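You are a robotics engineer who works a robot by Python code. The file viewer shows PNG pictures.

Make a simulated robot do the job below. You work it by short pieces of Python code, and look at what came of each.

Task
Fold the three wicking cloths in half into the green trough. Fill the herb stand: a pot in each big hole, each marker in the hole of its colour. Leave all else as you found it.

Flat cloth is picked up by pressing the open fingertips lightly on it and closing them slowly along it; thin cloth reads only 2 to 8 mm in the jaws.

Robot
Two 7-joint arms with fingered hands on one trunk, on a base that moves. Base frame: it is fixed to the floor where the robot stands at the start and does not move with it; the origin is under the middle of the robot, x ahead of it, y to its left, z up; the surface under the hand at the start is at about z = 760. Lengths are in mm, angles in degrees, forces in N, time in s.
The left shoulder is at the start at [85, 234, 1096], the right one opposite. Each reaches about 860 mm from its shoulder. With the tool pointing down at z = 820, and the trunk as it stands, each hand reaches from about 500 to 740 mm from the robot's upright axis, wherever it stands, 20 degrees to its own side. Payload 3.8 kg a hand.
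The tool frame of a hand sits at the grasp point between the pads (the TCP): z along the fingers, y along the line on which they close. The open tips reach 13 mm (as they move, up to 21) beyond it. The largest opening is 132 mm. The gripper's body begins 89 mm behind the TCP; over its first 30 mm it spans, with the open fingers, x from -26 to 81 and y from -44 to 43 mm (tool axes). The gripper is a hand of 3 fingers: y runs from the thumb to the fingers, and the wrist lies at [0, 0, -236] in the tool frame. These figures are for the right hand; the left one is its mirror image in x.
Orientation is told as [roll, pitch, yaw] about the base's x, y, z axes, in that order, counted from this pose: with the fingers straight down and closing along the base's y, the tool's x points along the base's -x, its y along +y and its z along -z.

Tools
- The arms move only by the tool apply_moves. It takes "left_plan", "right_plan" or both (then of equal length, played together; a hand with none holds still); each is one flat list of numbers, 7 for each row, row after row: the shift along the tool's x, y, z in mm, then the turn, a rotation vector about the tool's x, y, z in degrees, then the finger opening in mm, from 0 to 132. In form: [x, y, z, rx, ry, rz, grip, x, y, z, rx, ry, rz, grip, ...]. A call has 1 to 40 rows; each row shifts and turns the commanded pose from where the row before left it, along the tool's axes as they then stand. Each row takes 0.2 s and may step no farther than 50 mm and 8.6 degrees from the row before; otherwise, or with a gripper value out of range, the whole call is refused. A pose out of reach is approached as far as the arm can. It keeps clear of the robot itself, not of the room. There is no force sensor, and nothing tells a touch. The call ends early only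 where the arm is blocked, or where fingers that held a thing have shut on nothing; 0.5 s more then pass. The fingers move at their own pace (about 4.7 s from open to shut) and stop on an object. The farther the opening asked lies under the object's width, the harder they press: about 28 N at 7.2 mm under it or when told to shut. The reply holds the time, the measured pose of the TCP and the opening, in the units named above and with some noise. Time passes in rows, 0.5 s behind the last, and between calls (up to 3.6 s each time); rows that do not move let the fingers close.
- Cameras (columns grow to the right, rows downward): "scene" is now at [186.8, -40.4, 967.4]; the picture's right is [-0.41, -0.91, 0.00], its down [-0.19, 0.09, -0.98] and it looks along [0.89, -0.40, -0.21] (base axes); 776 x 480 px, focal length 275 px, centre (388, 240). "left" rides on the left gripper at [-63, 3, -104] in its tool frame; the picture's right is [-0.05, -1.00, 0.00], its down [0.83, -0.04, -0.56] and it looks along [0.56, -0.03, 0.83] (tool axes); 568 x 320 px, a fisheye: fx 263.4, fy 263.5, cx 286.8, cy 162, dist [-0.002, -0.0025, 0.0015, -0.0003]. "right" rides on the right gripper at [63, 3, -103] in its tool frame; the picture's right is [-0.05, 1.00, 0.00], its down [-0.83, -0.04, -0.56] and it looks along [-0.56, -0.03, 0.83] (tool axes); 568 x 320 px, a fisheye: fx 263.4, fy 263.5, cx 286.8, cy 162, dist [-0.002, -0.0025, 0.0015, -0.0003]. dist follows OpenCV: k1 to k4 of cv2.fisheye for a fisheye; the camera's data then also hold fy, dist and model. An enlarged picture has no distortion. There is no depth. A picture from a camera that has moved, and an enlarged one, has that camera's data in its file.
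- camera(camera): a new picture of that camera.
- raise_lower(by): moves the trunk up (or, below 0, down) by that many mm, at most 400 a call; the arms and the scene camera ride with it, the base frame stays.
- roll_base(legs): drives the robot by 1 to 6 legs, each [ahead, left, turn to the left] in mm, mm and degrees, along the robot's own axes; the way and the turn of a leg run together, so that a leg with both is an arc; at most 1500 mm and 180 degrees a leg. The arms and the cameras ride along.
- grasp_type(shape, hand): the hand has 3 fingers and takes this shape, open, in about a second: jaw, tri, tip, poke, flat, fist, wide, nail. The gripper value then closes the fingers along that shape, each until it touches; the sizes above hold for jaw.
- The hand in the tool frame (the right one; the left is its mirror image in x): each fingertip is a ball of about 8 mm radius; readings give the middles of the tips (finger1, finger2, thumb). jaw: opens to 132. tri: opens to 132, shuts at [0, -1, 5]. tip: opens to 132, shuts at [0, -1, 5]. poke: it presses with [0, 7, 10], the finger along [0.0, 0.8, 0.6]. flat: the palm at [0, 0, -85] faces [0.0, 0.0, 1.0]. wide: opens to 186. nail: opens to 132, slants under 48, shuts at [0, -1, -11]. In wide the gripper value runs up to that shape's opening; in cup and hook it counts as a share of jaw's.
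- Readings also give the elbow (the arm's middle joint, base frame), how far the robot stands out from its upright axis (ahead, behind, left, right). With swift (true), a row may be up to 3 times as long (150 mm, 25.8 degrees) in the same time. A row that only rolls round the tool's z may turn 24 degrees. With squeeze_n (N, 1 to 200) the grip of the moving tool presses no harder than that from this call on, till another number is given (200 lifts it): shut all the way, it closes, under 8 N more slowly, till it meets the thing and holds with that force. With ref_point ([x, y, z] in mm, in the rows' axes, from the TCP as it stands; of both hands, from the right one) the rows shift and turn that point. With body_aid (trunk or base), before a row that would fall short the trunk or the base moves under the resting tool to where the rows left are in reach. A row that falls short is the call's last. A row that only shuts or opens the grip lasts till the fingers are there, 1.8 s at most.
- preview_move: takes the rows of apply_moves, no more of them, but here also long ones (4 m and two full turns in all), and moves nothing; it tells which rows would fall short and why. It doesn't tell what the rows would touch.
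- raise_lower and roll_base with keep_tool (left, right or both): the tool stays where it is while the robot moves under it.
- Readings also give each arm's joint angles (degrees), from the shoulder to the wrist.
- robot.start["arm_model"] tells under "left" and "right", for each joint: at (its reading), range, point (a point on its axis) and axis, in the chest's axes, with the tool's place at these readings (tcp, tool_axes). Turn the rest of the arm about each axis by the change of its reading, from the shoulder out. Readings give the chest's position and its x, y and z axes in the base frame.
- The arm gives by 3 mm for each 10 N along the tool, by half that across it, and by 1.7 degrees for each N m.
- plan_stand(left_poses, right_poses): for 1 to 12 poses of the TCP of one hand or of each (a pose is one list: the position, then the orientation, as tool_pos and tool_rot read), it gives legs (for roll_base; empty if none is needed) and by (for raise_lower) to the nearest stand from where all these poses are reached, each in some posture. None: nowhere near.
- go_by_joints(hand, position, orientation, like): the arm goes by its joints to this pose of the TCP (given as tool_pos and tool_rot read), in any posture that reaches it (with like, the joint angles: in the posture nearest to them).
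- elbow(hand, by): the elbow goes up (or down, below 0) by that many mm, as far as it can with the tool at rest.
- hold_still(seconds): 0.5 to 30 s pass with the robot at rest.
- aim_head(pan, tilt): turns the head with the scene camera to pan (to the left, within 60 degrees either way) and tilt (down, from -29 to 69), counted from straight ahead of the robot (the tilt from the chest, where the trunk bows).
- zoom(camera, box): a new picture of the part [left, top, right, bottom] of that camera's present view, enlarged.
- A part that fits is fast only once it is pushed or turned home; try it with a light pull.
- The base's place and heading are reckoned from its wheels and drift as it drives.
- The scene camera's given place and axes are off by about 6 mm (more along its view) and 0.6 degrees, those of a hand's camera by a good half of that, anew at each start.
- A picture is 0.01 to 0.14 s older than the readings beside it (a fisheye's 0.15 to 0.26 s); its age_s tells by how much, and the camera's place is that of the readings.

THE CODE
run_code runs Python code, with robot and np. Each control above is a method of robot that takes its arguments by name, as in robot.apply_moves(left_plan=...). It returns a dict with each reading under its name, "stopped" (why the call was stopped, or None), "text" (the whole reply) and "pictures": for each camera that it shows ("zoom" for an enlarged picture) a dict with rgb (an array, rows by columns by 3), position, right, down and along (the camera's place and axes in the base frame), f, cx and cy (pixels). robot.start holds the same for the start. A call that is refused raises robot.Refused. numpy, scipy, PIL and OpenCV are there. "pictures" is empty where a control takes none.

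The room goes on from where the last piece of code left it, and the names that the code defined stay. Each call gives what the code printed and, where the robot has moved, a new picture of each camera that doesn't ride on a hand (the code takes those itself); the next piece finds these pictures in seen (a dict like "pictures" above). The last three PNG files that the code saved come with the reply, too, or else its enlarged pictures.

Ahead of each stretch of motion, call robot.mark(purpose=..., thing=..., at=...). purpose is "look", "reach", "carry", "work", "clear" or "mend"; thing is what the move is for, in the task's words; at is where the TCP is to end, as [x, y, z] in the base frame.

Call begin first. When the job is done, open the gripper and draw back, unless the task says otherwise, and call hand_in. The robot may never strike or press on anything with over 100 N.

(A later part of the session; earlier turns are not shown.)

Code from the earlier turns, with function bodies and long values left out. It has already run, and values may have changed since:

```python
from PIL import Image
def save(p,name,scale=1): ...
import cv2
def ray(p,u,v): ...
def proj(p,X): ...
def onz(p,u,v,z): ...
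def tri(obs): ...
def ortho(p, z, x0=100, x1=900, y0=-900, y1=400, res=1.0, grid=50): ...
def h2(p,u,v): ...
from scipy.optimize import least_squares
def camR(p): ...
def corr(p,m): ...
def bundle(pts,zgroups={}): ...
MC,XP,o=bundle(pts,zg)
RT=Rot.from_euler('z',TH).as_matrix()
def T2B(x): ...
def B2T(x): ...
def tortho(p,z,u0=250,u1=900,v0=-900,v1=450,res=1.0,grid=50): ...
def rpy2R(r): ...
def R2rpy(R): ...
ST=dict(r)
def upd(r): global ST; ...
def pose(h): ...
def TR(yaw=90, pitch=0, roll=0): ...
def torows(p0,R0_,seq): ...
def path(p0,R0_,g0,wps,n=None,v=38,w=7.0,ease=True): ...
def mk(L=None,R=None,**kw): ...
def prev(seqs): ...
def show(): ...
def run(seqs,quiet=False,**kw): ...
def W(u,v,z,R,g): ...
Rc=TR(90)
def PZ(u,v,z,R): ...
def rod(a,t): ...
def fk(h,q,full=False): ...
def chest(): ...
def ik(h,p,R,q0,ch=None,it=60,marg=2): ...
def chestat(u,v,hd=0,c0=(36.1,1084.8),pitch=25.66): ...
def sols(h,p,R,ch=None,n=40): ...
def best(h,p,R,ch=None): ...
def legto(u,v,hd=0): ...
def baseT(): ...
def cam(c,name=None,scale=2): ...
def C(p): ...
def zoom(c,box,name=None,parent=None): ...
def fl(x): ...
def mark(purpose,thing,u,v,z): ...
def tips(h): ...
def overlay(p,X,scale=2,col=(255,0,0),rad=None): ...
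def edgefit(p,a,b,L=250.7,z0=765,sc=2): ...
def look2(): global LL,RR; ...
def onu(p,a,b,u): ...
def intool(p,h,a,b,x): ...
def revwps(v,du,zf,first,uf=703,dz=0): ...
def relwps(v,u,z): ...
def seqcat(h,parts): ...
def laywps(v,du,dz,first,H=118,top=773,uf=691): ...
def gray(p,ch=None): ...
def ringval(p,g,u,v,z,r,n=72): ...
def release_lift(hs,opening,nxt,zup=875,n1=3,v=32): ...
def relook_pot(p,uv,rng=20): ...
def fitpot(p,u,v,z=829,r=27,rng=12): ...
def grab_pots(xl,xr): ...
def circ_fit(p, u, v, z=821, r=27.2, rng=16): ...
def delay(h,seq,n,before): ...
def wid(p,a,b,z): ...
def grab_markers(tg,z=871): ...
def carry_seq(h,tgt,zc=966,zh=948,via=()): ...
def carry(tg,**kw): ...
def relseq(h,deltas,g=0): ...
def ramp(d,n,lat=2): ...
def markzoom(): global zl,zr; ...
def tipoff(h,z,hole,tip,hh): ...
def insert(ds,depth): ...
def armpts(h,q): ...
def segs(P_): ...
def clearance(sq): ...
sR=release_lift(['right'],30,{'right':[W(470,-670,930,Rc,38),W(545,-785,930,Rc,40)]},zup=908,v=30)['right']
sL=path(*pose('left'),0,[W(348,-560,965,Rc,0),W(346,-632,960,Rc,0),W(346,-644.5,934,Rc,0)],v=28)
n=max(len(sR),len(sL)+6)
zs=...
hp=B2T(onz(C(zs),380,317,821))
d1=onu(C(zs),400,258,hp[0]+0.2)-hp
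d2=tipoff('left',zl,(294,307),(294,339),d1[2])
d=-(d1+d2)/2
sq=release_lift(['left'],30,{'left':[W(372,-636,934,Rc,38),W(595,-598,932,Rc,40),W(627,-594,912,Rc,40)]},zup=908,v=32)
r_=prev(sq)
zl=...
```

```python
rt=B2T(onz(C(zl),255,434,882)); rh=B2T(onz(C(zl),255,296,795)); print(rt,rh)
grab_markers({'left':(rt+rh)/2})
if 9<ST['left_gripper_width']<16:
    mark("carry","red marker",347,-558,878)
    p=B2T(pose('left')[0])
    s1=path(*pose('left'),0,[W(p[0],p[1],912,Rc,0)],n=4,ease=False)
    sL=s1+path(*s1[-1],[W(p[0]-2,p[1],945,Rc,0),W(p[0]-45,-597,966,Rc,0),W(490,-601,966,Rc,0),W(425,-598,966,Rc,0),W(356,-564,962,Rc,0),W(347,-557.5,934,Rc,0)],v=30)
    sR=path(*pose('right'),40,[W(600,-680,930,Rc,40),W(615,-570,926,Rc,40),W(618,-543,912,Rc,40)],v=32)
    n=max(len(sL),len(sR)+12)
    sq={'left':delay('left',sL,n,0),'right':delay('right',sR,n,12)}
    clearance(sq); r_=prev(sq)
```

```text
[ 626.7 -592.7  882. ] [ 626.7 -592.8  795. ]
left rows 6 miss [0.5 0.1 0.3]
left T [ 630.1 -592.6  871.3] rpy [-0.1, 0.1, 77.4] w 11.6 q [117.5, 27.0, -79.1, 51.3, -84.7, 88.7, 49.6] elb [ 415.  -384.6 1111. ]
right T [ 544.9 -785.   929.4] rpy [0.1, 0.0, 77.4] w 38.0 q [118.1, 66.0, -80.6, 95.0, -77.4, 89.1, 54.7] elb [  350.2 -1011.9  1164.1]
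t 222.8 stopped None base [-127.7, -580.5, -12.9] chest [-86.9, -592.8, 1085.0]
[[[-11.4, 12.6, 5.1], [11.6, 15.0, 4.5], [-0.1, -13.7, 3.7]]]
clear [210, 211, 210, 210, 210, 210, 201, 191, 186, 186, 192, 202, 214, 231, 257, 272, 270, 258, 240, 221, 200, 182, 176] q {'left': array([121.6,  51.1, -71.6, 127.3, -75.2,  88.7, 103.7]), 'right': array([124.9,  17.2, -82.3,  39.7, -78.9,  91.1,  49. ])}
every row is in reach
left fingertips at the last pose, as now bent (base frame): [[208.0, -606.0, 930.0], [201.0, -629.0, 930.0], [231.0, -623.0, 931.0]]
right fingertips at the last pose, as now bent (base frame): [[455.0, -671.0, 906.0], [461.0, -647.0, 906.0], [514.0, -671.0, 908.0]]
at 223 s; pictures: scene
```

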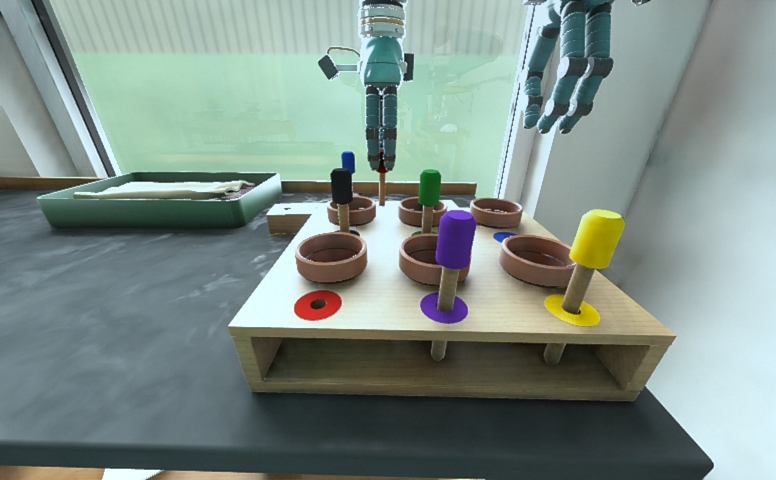

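```python
run(sq); look2()
zl=zoom('left',[255,50,315,110],None,LL); zr=zoom('right',[235,5,345,165],None,RR); save(dict(rgb=np.hstack([zl['rgb'],zr['rgb']])),'c.png')
zs=zoom('scene',[265,262,375,330],'b.png')
```

```text
left rows 23 miss [-0.5 -0.1  0.7]
right rows 23 miss [0.9 0.  0.1]
left T [ 346.5 -557.6  934.7] rpy [0.1, -0.2, 77.3] w 11.9 q [123.3, 51.4, -73.3, 127.2, -74.4, 87.4, 103.3] elb [ 388.6 -262.5 1176.8]
right T [ 618.9 -543.   912.1] rpy [-0.1, 0.1, 77.5] w 38.0 q [125.1, 17.0, -82.7, 39.3, -78.6, 90.9, 48.6] elb [ 400.8 -747.6 1137. ]
t 227.8 stopped None base [-127.7, -580.5, -12.9] chest [-86.9, -592.8, 1084.9]
at 228 s; pictures: scene, a.png, c.png, b.png
```

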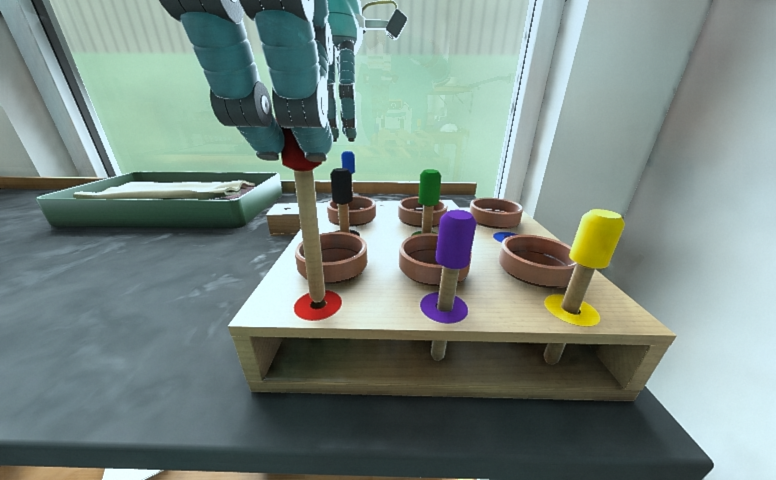

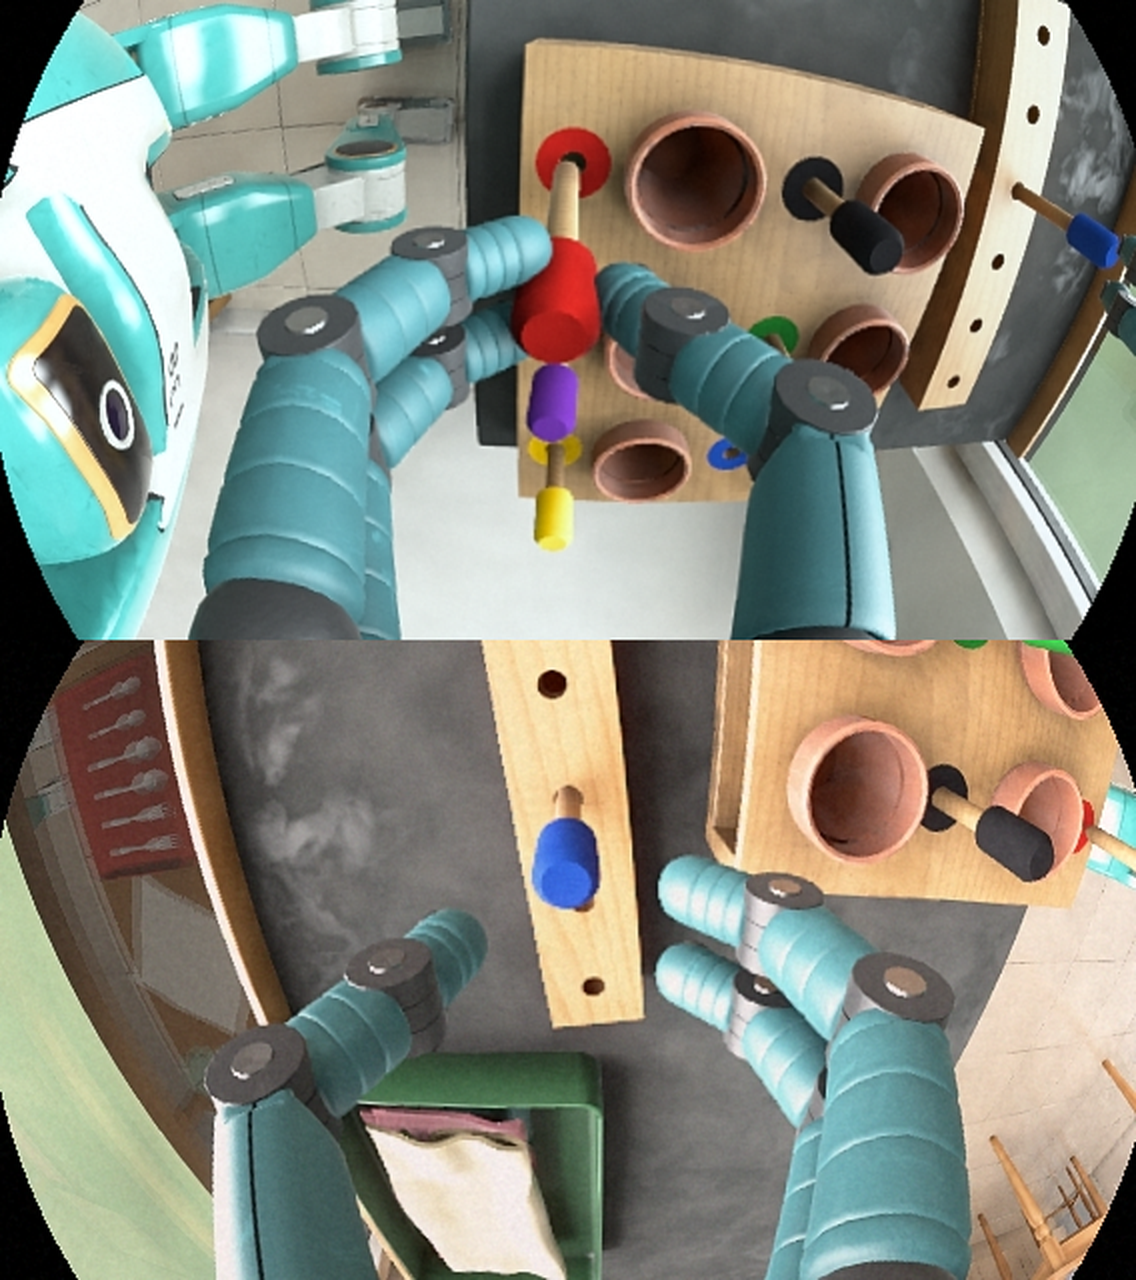

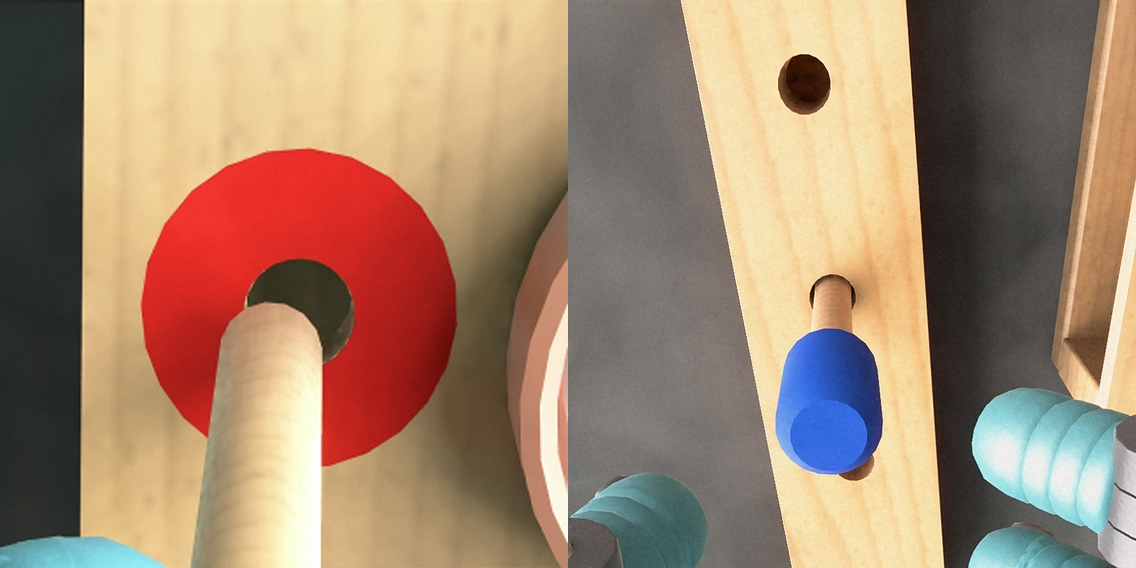

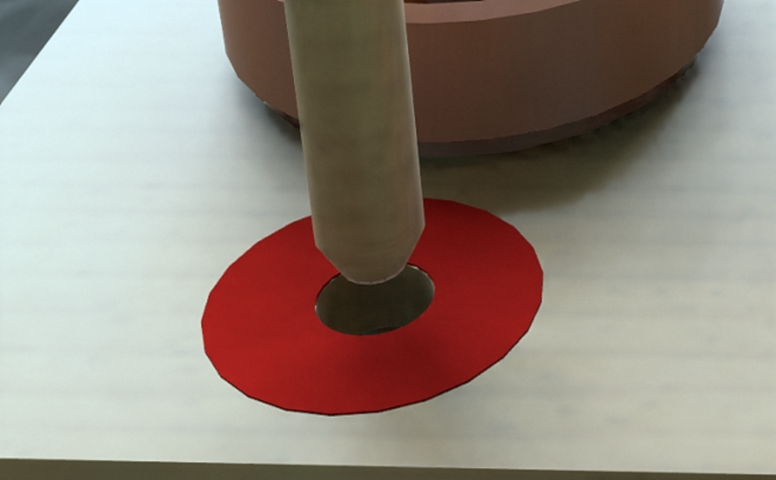

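```python
hp=B2T(onz(C(zs),375,299,821)); d2=tipoff('left',zl,(300,313),(271,353),9); d1=onu(C(zs),370,236,hp[0]+d2[0])-hp; d2=tipoff('left',zl,(300,313),(271,353),d1[2]); print(d1,d2)
d=-(d1+d2)/2
bt=B2T(onz(C(zr),261,434,881)); bh=B2T(onz(C(zr),264,294,794)); t=(bt+bh)/2; print(bt,bh)
assert np.abs(d[:2]).max()<4
D=pose('left')[0][2]-877.7
sL=relseq('left',[np.array([d[0],d[1],-z]) for z in [0.5,2,5,9,15,24,34,44,D-3,D,D]])
sR=path(*pose('right'),40,[W(t[0]+1.6,t[1],895,Rc,38),W(t[0]+1.6,t[1],871,Rc,34)],n=6); sR+=[(sR[-1][0],sR[-1][1],0)]*5
run({'left':sL,'right':sR},squeeze_n=12); look2(); print(ST['left_fingertips'],ST['right_fingertips'])
z_=zoom('scene',[260,140,680,400],'b.png')
```

```text
[-2.8 -1.2  9.7] [-2.8 -1.3  9.7]
[ 620.3 -543.5  881. ] [ 620.6 -544.5  794. ]
left rows 11 miss [ 0.3 -0.   0.4]
right rows 11 miss [-0.6 -0.8  0.4]
left T [ 349.6 -556.4  878.1] rpy [0.1, -0.2, 77.3] w 11.9 q [117.3, 49.6, -78.0, 128.5, -83.5, 84.1, 104.5] elb [ 396.  -263.  1141.8]
right T [ 621.5 -544.7  871.4] rpy [0.3, 0.0, 77.0] w 10.7 q [121.5, 15.9, -83.8, 38.6, -79.8, 87.8, 48.5] elb [ 402.3 -746.  1115. ]
t 230.5 stopped None base [-127.7, -580.5, -12.9] chest [-86.9, -592.8, 1084.9]
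[[-11.4, 12.6, 5.1], [11.6, 15.0, 4.5], [-0.1, -13.7, 3.7]] [[12.0, 13.2, 4.4], [-12.0, 11.9, 5.4], [-0.1, -13.8, 4.4]]
at 230 s; pictures: scene, a.png, b.png
```

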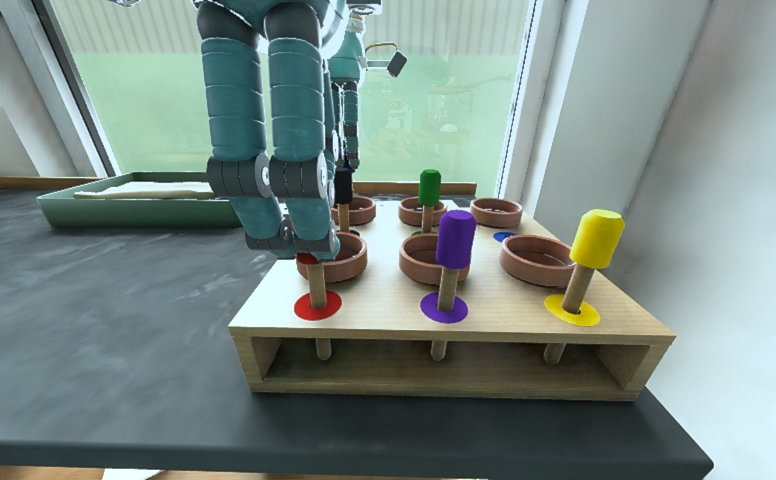

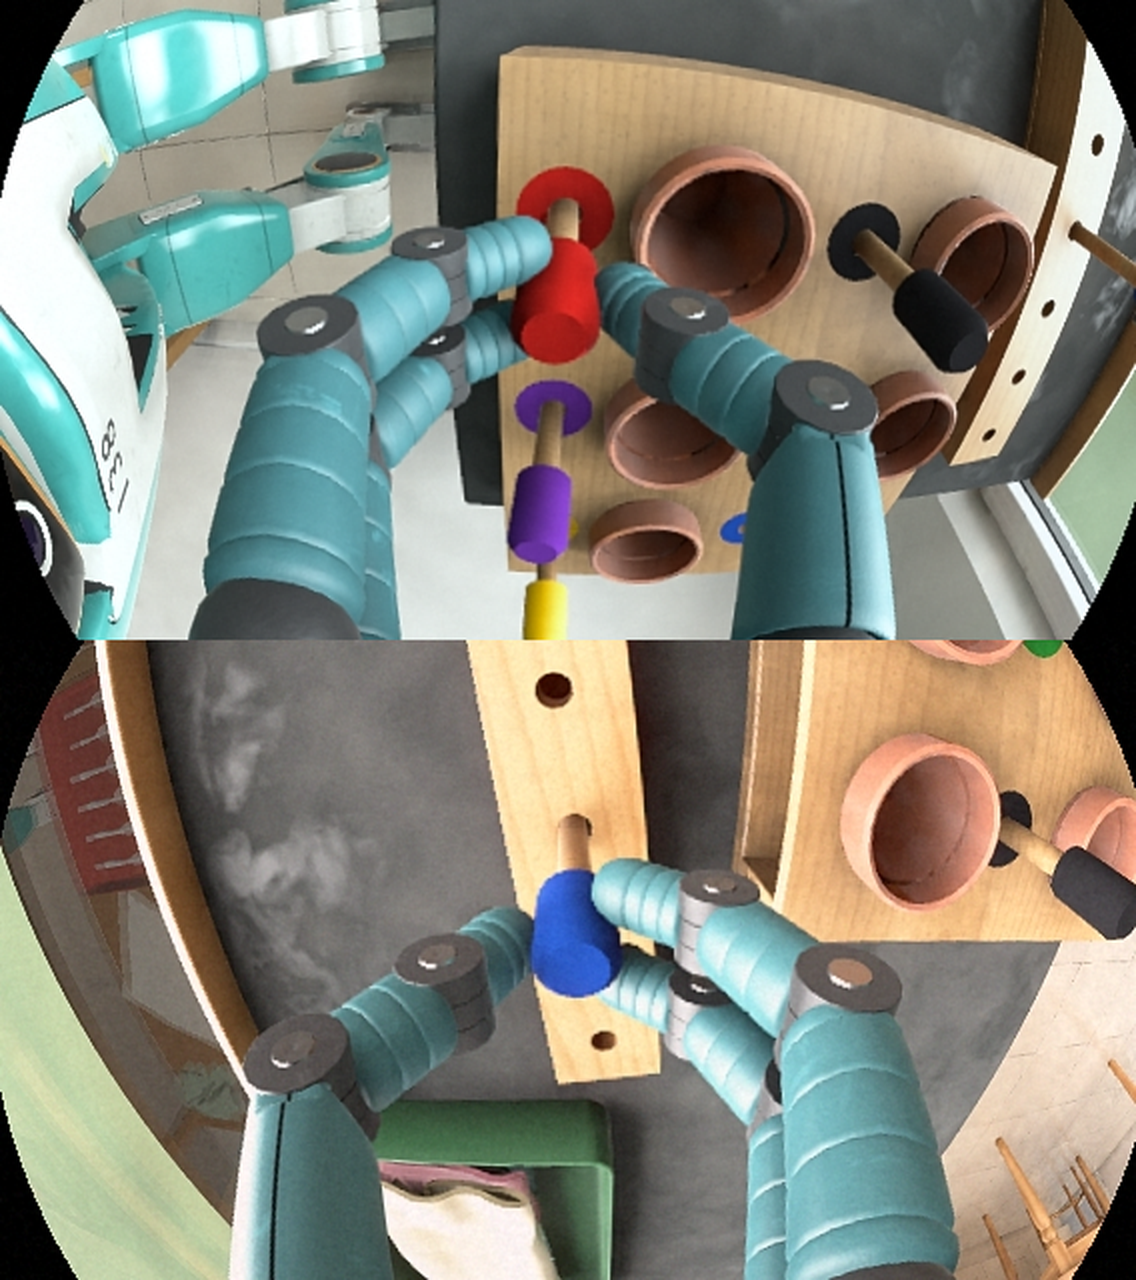

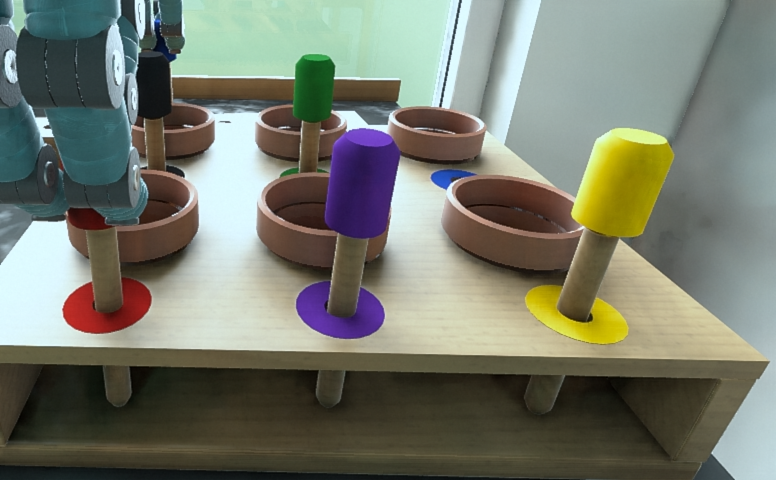

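```python
mark("carry","blue marker",450,-730,879)
sL=release_lift(['left'],30,{'left':[W(362,-535,940,Rc,50),W(440,-390,965,Rc,110)]},zup=908,v=26)['left']
p=B2T(pose('right')[0])
s1=path(*pose('right'),0,[W(p[0],p[1],912,Rc,0)],n=4,ease=False)
sR=s1+path(*s1[-1],[W(p[0]-2,p[1]-2,945,Rc,0),W(p[0]-20,p[1]-40,966,Rc,0),W(525,-690,966,Rc,0),W(461,-725,962,Rc,0),W(450,-730.5,935,Rc,0)],v=30)
n=max(len(sL),len(sR)); sL=sL+[(sL[-1][0],sL[-1][1],132)]*(n-len(sL)); sR=sR+[sR[-1]]*(n-len(sR))
sq={'left':sL,'right':sR}
print('nearest to green marker',min(np.linalg.norm(B2T(a[0])[:2]-[451,-645]) for a in sR))
clearance(sq); r_=prev(sq)
if 'fall short' not in r_['text']:
    run(sq); look2()
    zr=zoom('right',[257,50,317,110],'c.png',RR); zs=zoom('scene',[460,190,560,252],'b.png')
```

```text
nearest to green marker 76.24988818680934
clear [175, 175, 175, 174, 172, 174, 196, 219, 231, 238, 251, 271, 296, 321, 336, 340, 341] q {'left': array([115.6,  79.7, -69.8, 119.2, -72.6,  93.8,  67.2]), 'right': array([120.8,  66.5, -78.7, 115.6, -75.3,  87.5,  75.3])}
every row is in reach
left fingertips at the last pose, as now bent (base frame): [[335.0, -462.0, 959.0], [328.0, -485.0, 959.0], [358.0, -479.0, 960.0]]
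right fingertips at the last pose, as now bent (base frame): [[265.0, -820.0, 929.0], [271.0, -797.0, 929.0], [294.0, -814.0, 930.0]]
left rows 17 miss [-0.3  0.8 -0.9]
right rows 17 miss [ 0.6 -1.  -0.6]
left T [ 439.7 -389.2  964.1] rpy [0.1, -0.1, 77.4] w 131.9 q [114.9, 79.7, -69.1, 119.3, -72.8, 94.1, 67.2] elb [ 298.9 -127.  1171. ]
right T [ 450.6 -731.5  934.4] rpy [-0.2, -0.1, 77.4] w 10.7 q [121.0, 66.8, -79.2, 115.7, -75.5, 87.0, 75.2] elb [  346.1 -1012.   1177.9]
t 234.3 stopped None base [-127.7, -580.5, -12.9] chest [-87.0, -592.7, 1085.1]
at 234 s; pictures: scene, a.png, c.png, b.png
```

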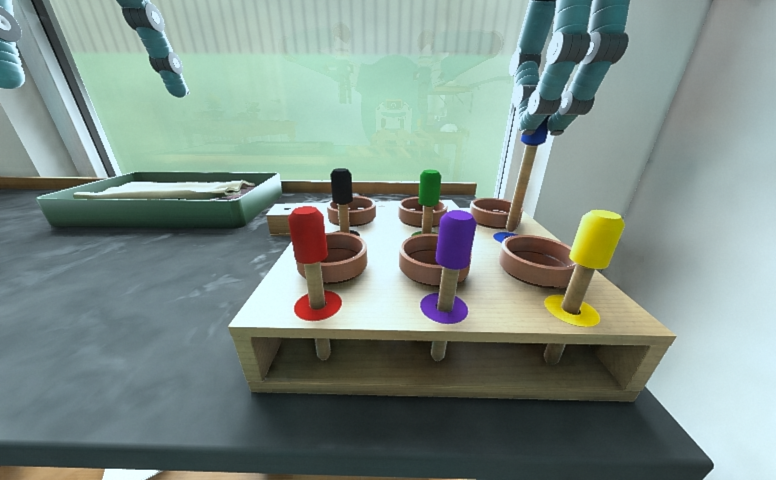

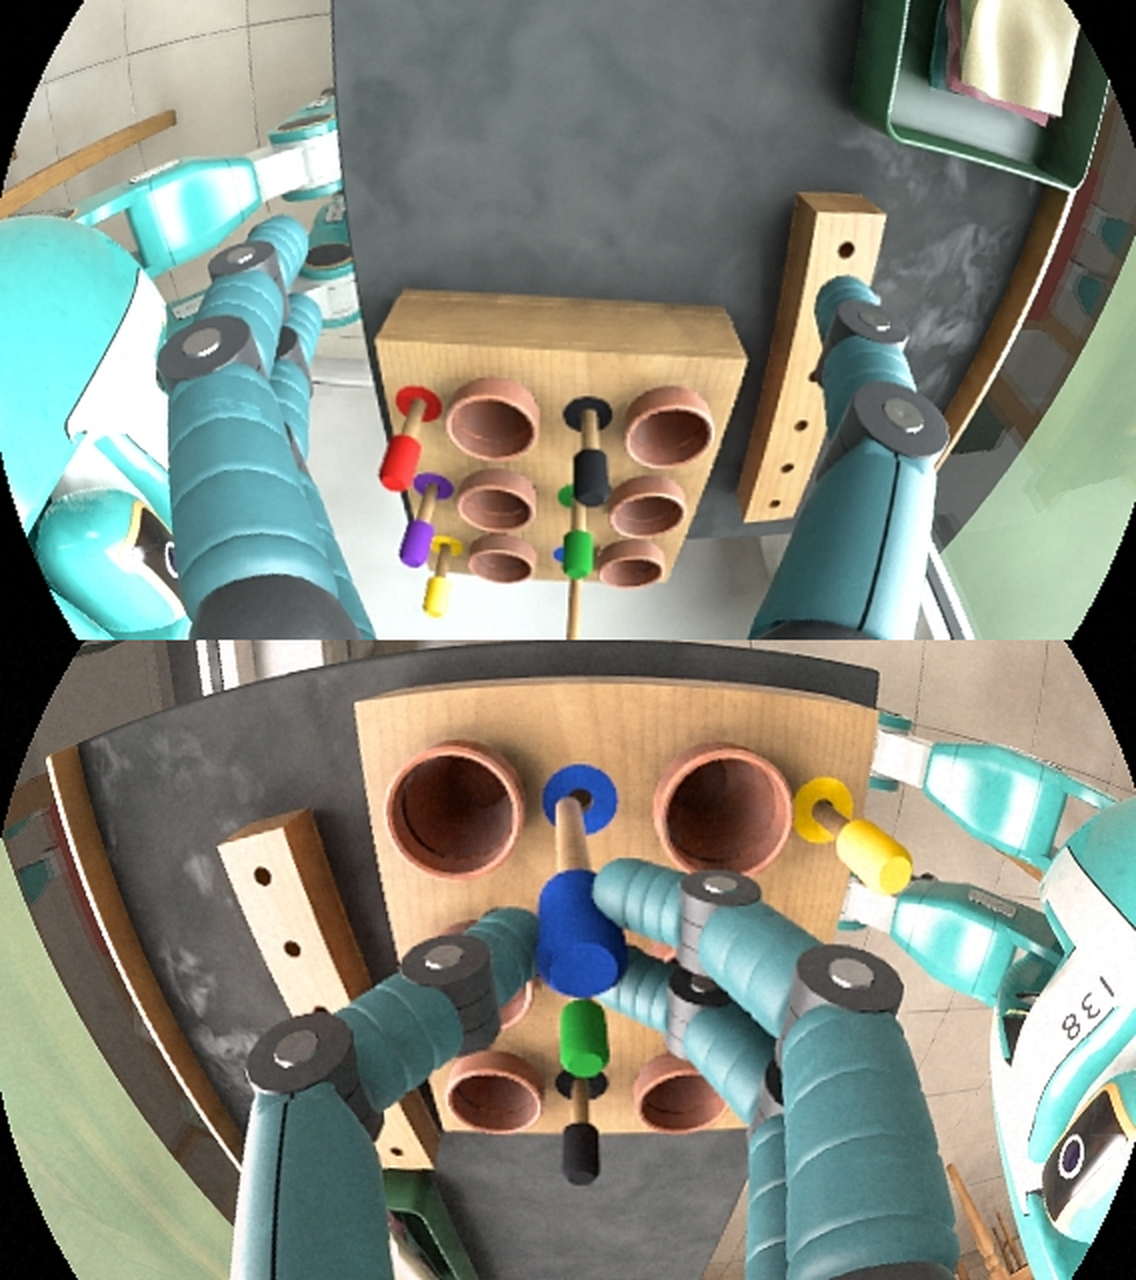

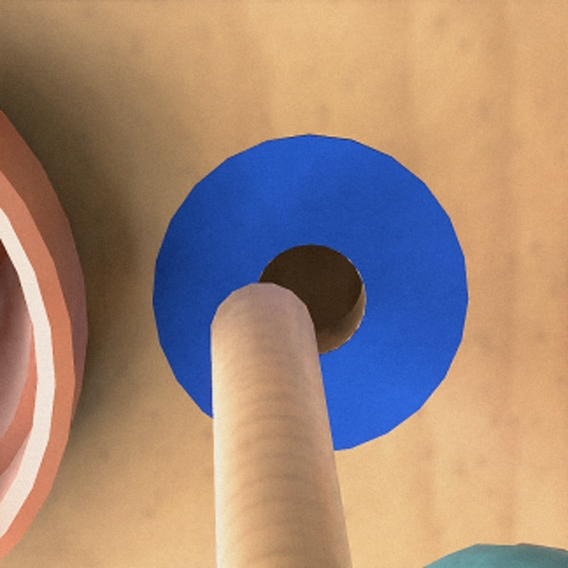

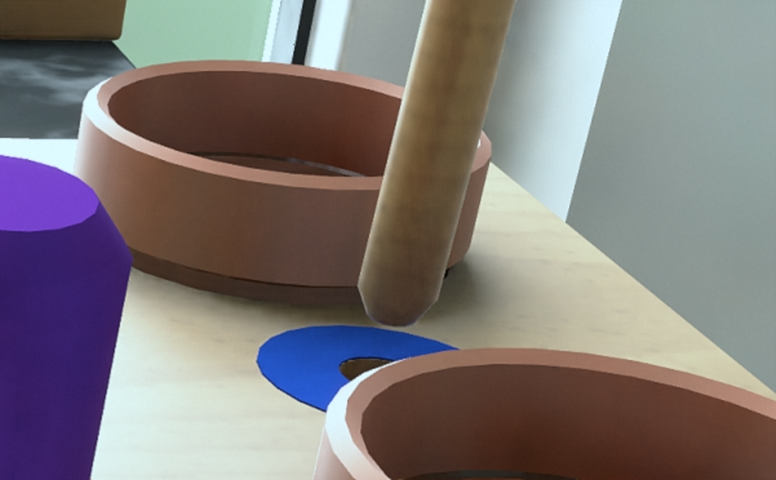

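```python
hp=B2T(onz(C(zs),380,372,821)); d2=tipoff('right',zr,(310,298),(263,333),9); d1=onu(C(zs),399,291,hp[0]+d2[0])-hp; d2=tipoff('right',zr,(310,298),(263,333),d1[2]); print(d1,d2)
d=-(d1+d2)/2
assert np.abs(d[:2]).max()<6 and np.linalg.norm((d1-d2)[:2])<2.5
D=pose('right')[0][2]-878.3
run({'right':relseq('right',[np.array([d[0],d[1],-z]) for z in [0,1,3,6,10,16,25,35,45,D-3,D]])}); look2(); print(ST['right_fingertips'])
z_=zoom('scene',[260,140,680,400],'b.png')
```

```text
[ 4.7 -2.5  9.8] [4.7 0.3 9.8]
Traceback (most recent call last):
  File "code82", line 4, in <module>
    assert np.abs(d[:2]).max()<6 and np.linalg.norm((d1-d2)[:2])<2.5
           ^^^^^^^^^^^^^^^^^^^^^^^^^^^^^^^^^^^^^^^^^^^^^^^^^^^^^^^^^
AssertionError
at 234 s; pictures: none, as the robot has not moved
```

```python
def ringfit(z,col,thr=60):
    im=z['rgb'].astype(int); m=((im[...,2]-im[...,0]>thr)&(im[...,2]-im[...,1]>30)&(im[...,0]<70)&(im[...,1]>40)).astype(np.uint8)
    n,lab,stt,_=cv2.connectedComponentsWithStats(m); m=(lab==1+np.argmax(stt[1:,4])).astype(np.uint8)
    c=max(cv2.findContours(m,cv2.RETR_EXTERNAL,cv2.CHAIN_APPROX_NONE)[0],key=len)[:,0]
    Q=np.array([B2T(onz(C(z),a,b_,821))[:2] for a,b_ in c])
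    rng=np.random.default_rng(0); bestc=(0,None)
    for _ in range(3000):
        c0=Q.mean(0)+rng.uniform(-12,12,2); k=(np.abs(np.linalg.norm(Q-c0,axis=1)-16)<0.4).sum()
        if k>bestc[0]: bestc=(k,c0)
    inl=np.abs(np.linalg.norm(Q-bestc[1],axis=1)-16)<0.8
    o=least_squares(lambda x:np.linalg.norm(Q[inl]-x,axis=1)-16,bestc[1],loss='soft_l1',f_scale=0.2); return o.x,inl.sum(),np.abs(o.fun).mean()
cs_,cr_=ringfit(zs,'b'),ringfit(zr,'b'); print(cs_,cr_,hp)
def drawtip(z,c,d,scale=1):
    im=z['rgb'].copy(); a=np.linspace(0,2*np.pi,60)
    for cc,r_,zz,col in ((c,16,821,(255,0,0)),(c,5.5,821,(255,0,0)),(c+d[:2],5,821+d[2],(0,255,0)),(c+d[:2],2.7,817+d[2],(255,255,0))):
        X=np.stack([cc[0]+r_*np.cos(a),cc[1]+r_*np.sin(a),np.full(60,zz)],1)@RT.T
        cv2.polylines(im,[np.round(proj(C(z),X)).astype(np.int32)],True,col,1)
    return im
hs_=np.r_[cs_[0],821]; d1=onu(C(zs),399,291,hs_[0]+4.7)-hs_; print(d1, B2T(onz(C(zr),263,333,821+d1[2]))-np.r_[cr_[0],821])
Image.fromarray(drawtip(zs,cs_[0],d1)).save('b.png'); Image.fromarray(drawtip(zr,cr_[0],d1)).save('c.png')
```

```text
(array([ 454.7, -729.3]), np.int64(291), np.float64(0.09900284077063629)) (array([ 447.7, -731.6]), np.int64(783), np.float64(0.15735226513469705)) [ 455.7 -729.2  821. ]
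[ 4.7 -1.9 10.2] [ 4.6 -0.1 10.2]
at 234 s; pictures: b.png, c.png
```

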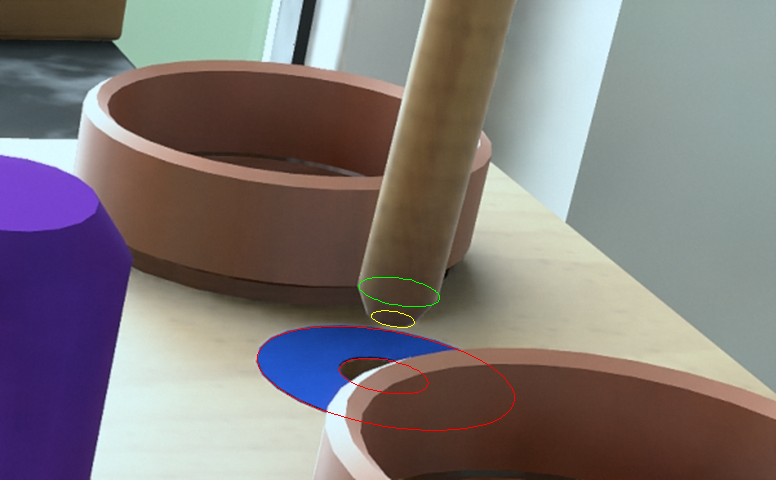

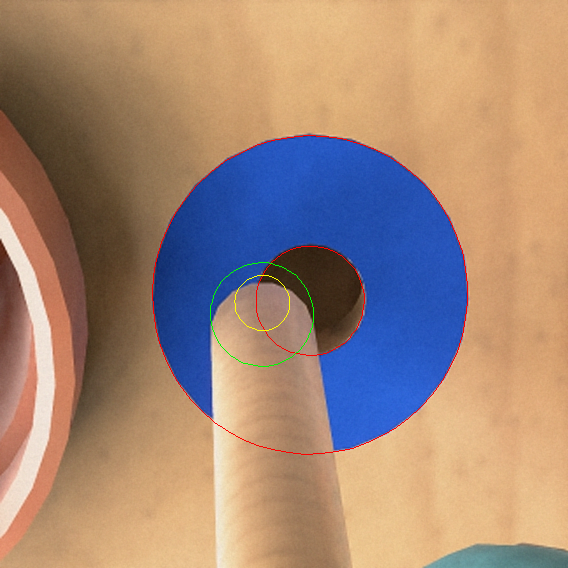

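```python
d=(-4.7,1.1); D=pose('right')[0][2]-878.3
run({'right':relseq('right',[np.array([d[0],d[1],-z]) for z in [0,1,3,6,10,16,25,35,45,D-3,D]])}); look2(); print(ST['right_fingertips'])
z_=zoom('scene',[260,140,680,400],'b.png')
```

```text
right rows 11 miss [ 0.6  1.2 -0.5]
left T [ 439.7 -389.4  964.1] rpy [0.1, -0.1, 77.4] w 131.9 q [114.9, 79.7, -69.1, 119.3, -72.8, 94.1, 67.3] elb [ 300.1 -127.6 1171. ]
right T [ 446.5 -729.3  877.8] rpy [-0.1, -0.1, 77.5] w 11.0 q [116.5, 65.3, -83.3, 118.1, -81.9, 81.1, 77.4] elb [  353.2 -1011.1  1155. ]
t 236.8 stopped None base [-127.7, -580.5, -12.9] chest [-86.8, -592.8, 1084.8]
[[12.0, 13.2, 4.4], [-12.0, 11.9, 5.4], [-0.1, -13.8, 4.4]]
at 237 s; pictures: scene, a.png, b.png
```

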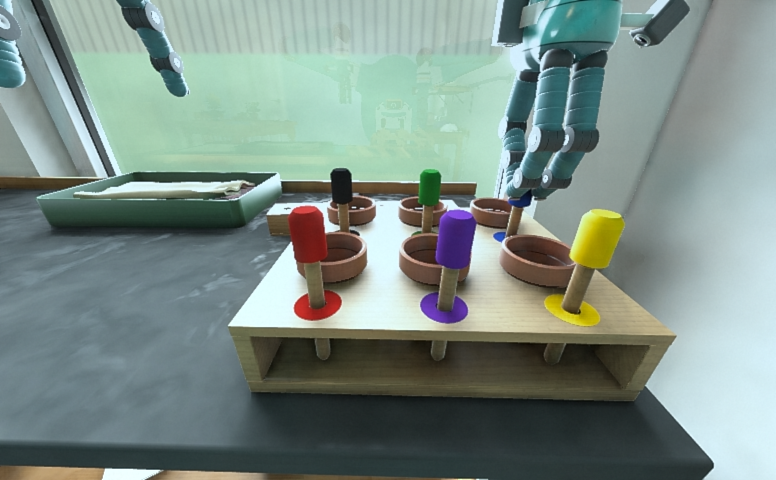

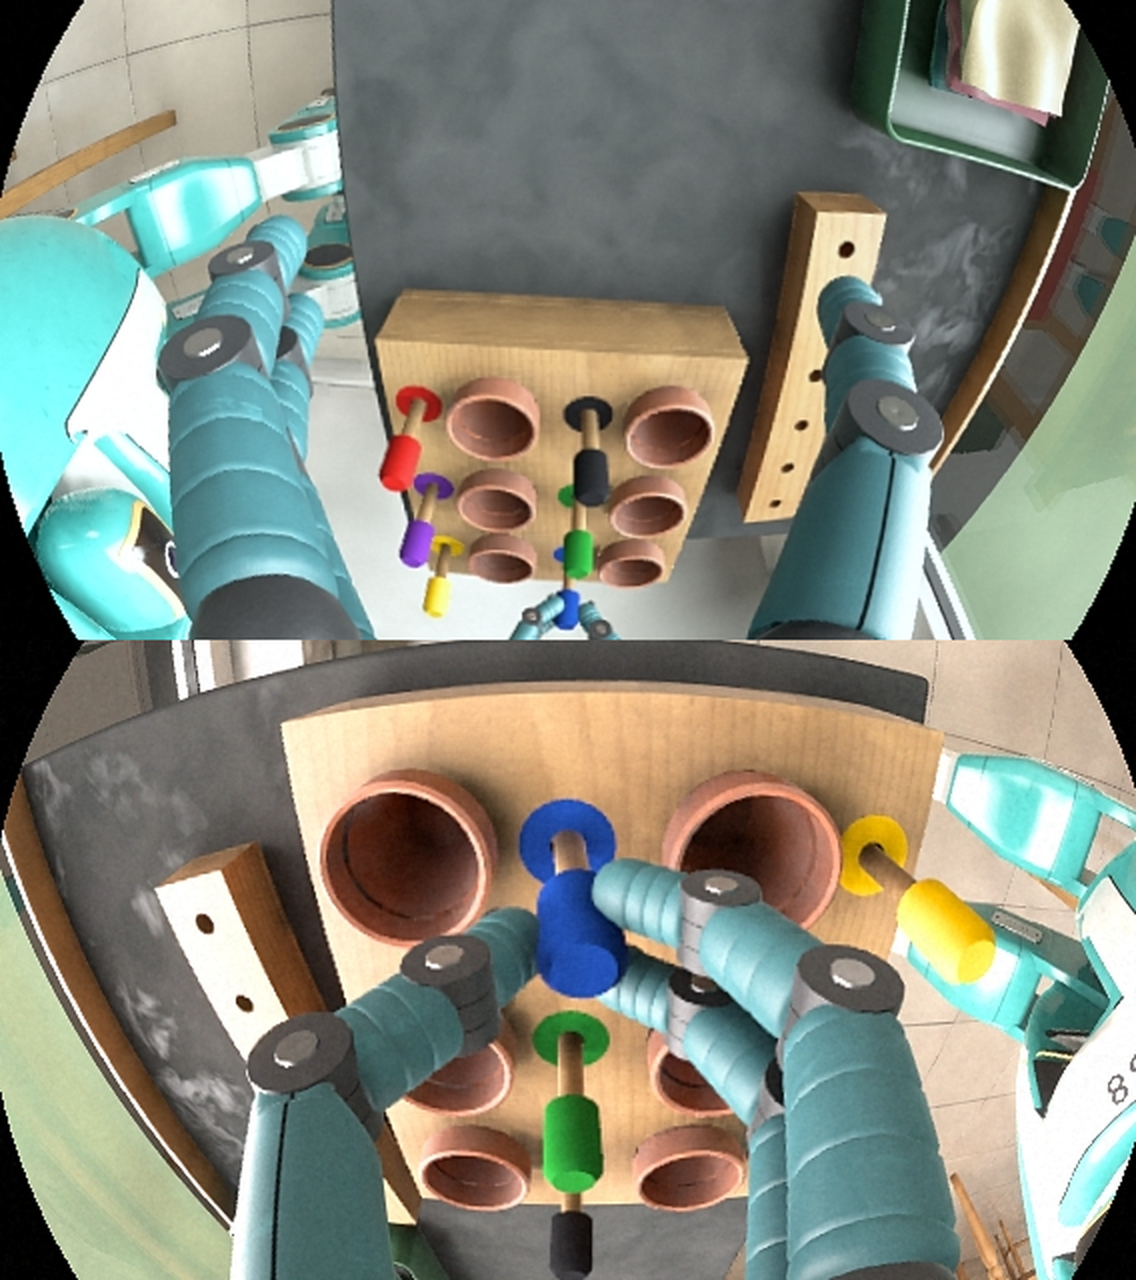

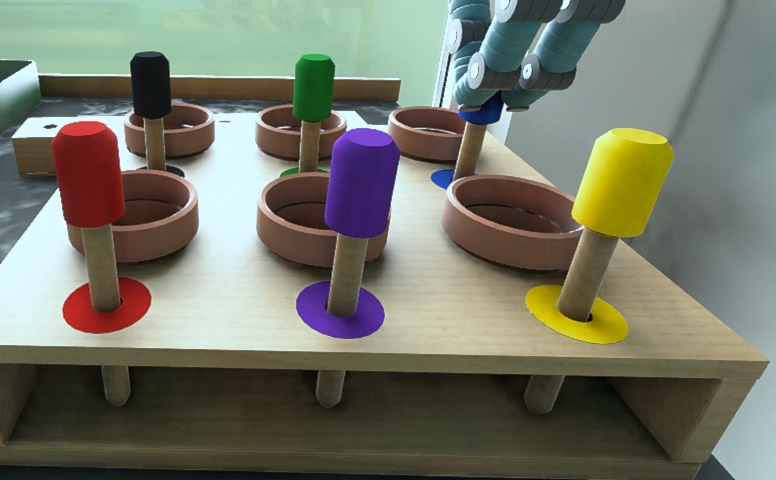

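```python
mark("clear","blue marker",450,-750,985)
sq=release_lift(['right'],30,{'right':[W(448,-738,945,Rc,80),W(452,-752,985,Rc,132)]},zup=908,v=12)
r_=prev(sq)
if 'fall short' not in r_['text']:
    run(sq); look2()
    za=zoom('scene',[260,140,680,400]); zb=zoom('scene',[25,140,295,250])
    save(dict(rgb=np.hstack([za['rgb'],zb['rgb']])),'b.png')
    zc=zoom('left',[420,0,560,110],None,LL); zd=zoom('right',[150,20,420,290],None,RR); save(dict(rgb=np.hstack([zc['rgb'],zd['rgb']])),'c.png')
```

```text
every row is in reach
right fingertips at the last pose, as now bent (base frame): [[261.0, -841.0, 980.0], [267.0, -818.0, 980.0], [290.0, -836.0, 981.0]]
right rows 15 miss [-0.9 -0.1 -0.2]
left T [ 439.6 -389.4  964. ] rpy [0.1, -0.1, 77.4] w 131.9 q [114.9, 79.7, -69.1, 119.3, -72.8, 94.1, 67.3] elb [ 300.1 -127.6 1171. ]
right T [ 451.1 -752.1  984.8] rpy [-0.1, -0.1, 77.4] w 124.4 q [124.7, 70.7, -76.0, 113.7, -70.1, 92.6, 71.4] elb [  329.6 -1024.9  1196.9]
t 241.1 stopped None base [-127.7, -580.5, -12.9] chest [-86.9, -592.8, 1084.8]
at 241 s; pictures: scene, a.png, b.png, c.png
```

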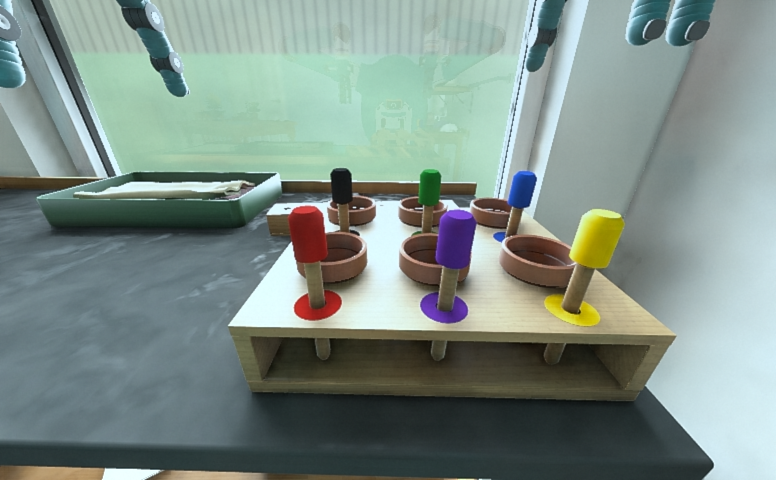

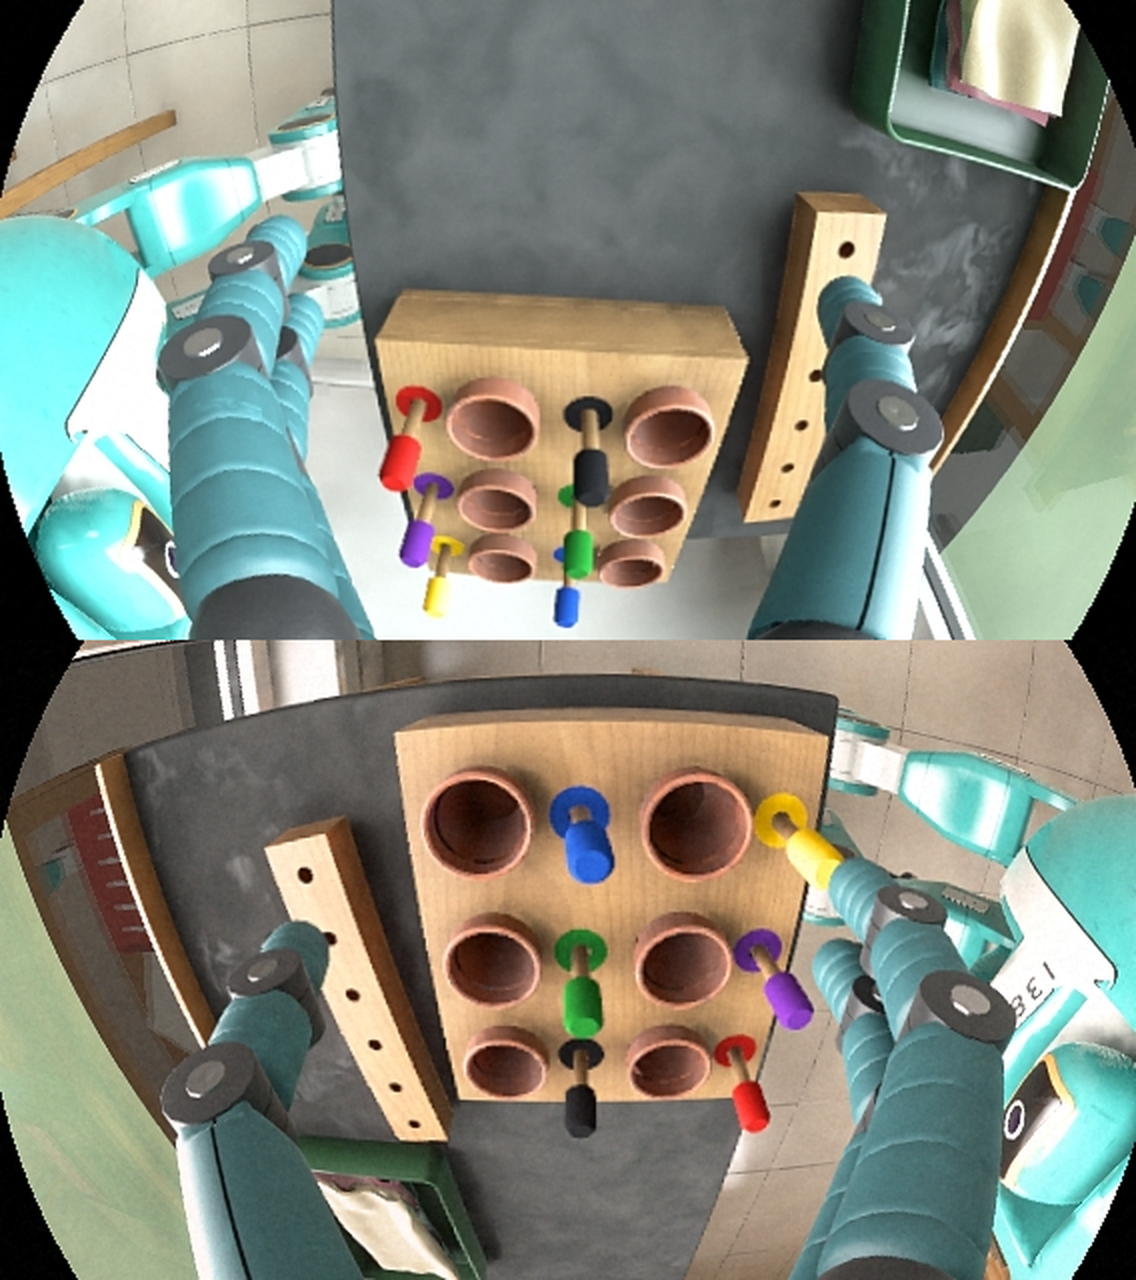

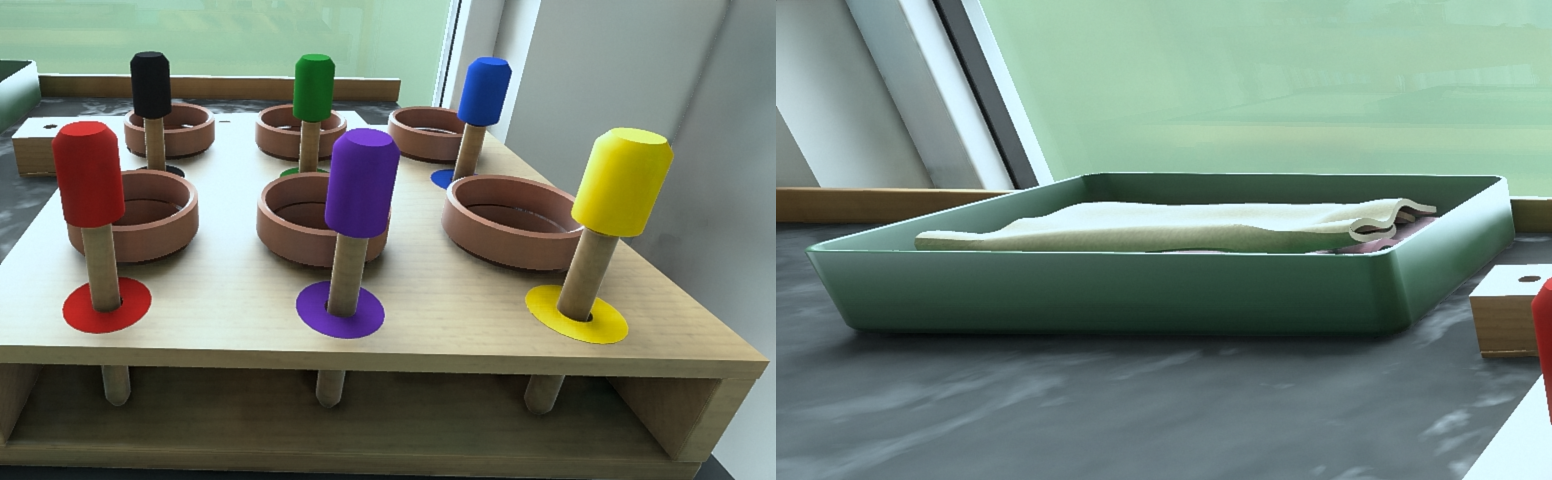

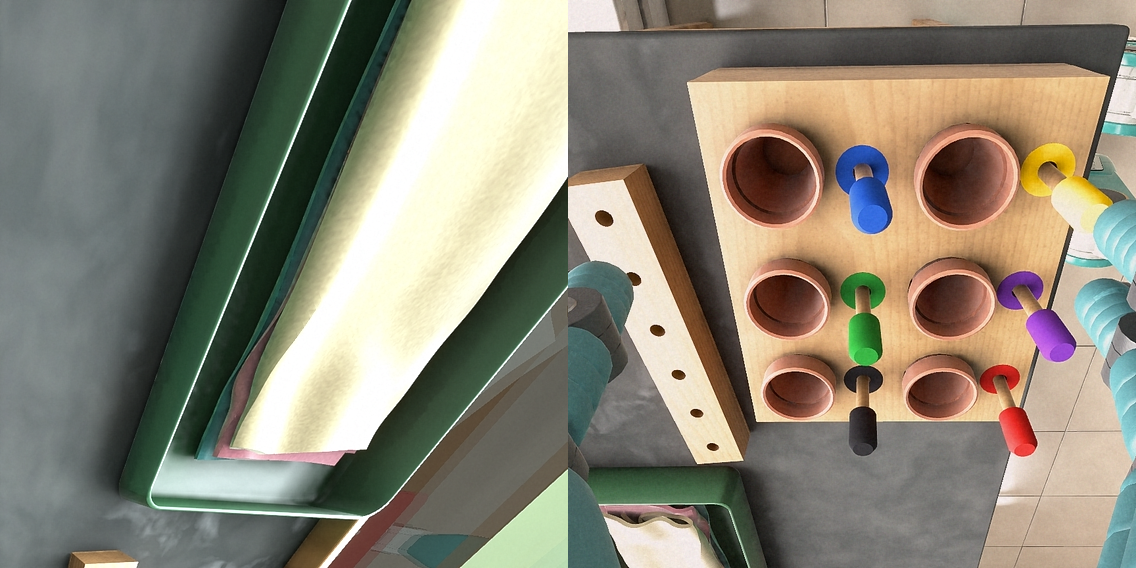

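```python
def onv(p,a,b_,v):
    d=B2T(ray(p,a,b_)); o=B2T(p['position']); return o+d*(v-o[1])/d[1]
print('hump',onv(C(zb),624,199,-319),'rim corner',B2T(onz(C(zb),612,250,811)),B2T(onz(C(zb),728,177,811)))
for nm,a,b_ in (('black',(151,56),(295,445)),('green',(315,58),(297,354)),('blue',(490,61),(306,219)),('red',(84,130),(452,444)),('purple',(366,137),(491,349))):
    print(nm,B2T(tri([(C(za),*a),(C(zd),*b_)])[0]))
k=B2T(onz(C(zd),295,379,821)); print('black ring',k)
print('rack holes rel. to black ring',B2T(onz(C(zd),145,447,795))-k,B2T(onz(C(zd),36,218,795))-k,'at start',B2T(XP['mp_base'])-B2T(XP['black']),B2T(XP['my_base'])-B2T(XP['black']))
```

```text
hump [ 734.7 -319.   809. ] rim corner [ 614.8 -369.3  811. ] [ 795.2 -368.6  811. ]
black [ 456.1 -560.8  888.2]
green [ 451.6 -642.9  888.7]
blue [ 444.4 -727.3  889.5]
red [ 347.9 -555.9  887.9]
purple [ 339.6 -642.   889.5]
black ring [ 455.3 -560.4  821. ]
rack holes rel. to black ring [156.3 110.5 -26. ] [ 175.8 -138.3  -26. ] at start [153.5 117.7 -26.1] [ 183.6 -134.6  -26.1]
at 241 s; pictures: none, as the robot has not moved
```

Request:
hand_in()

```text
Handed in.
```

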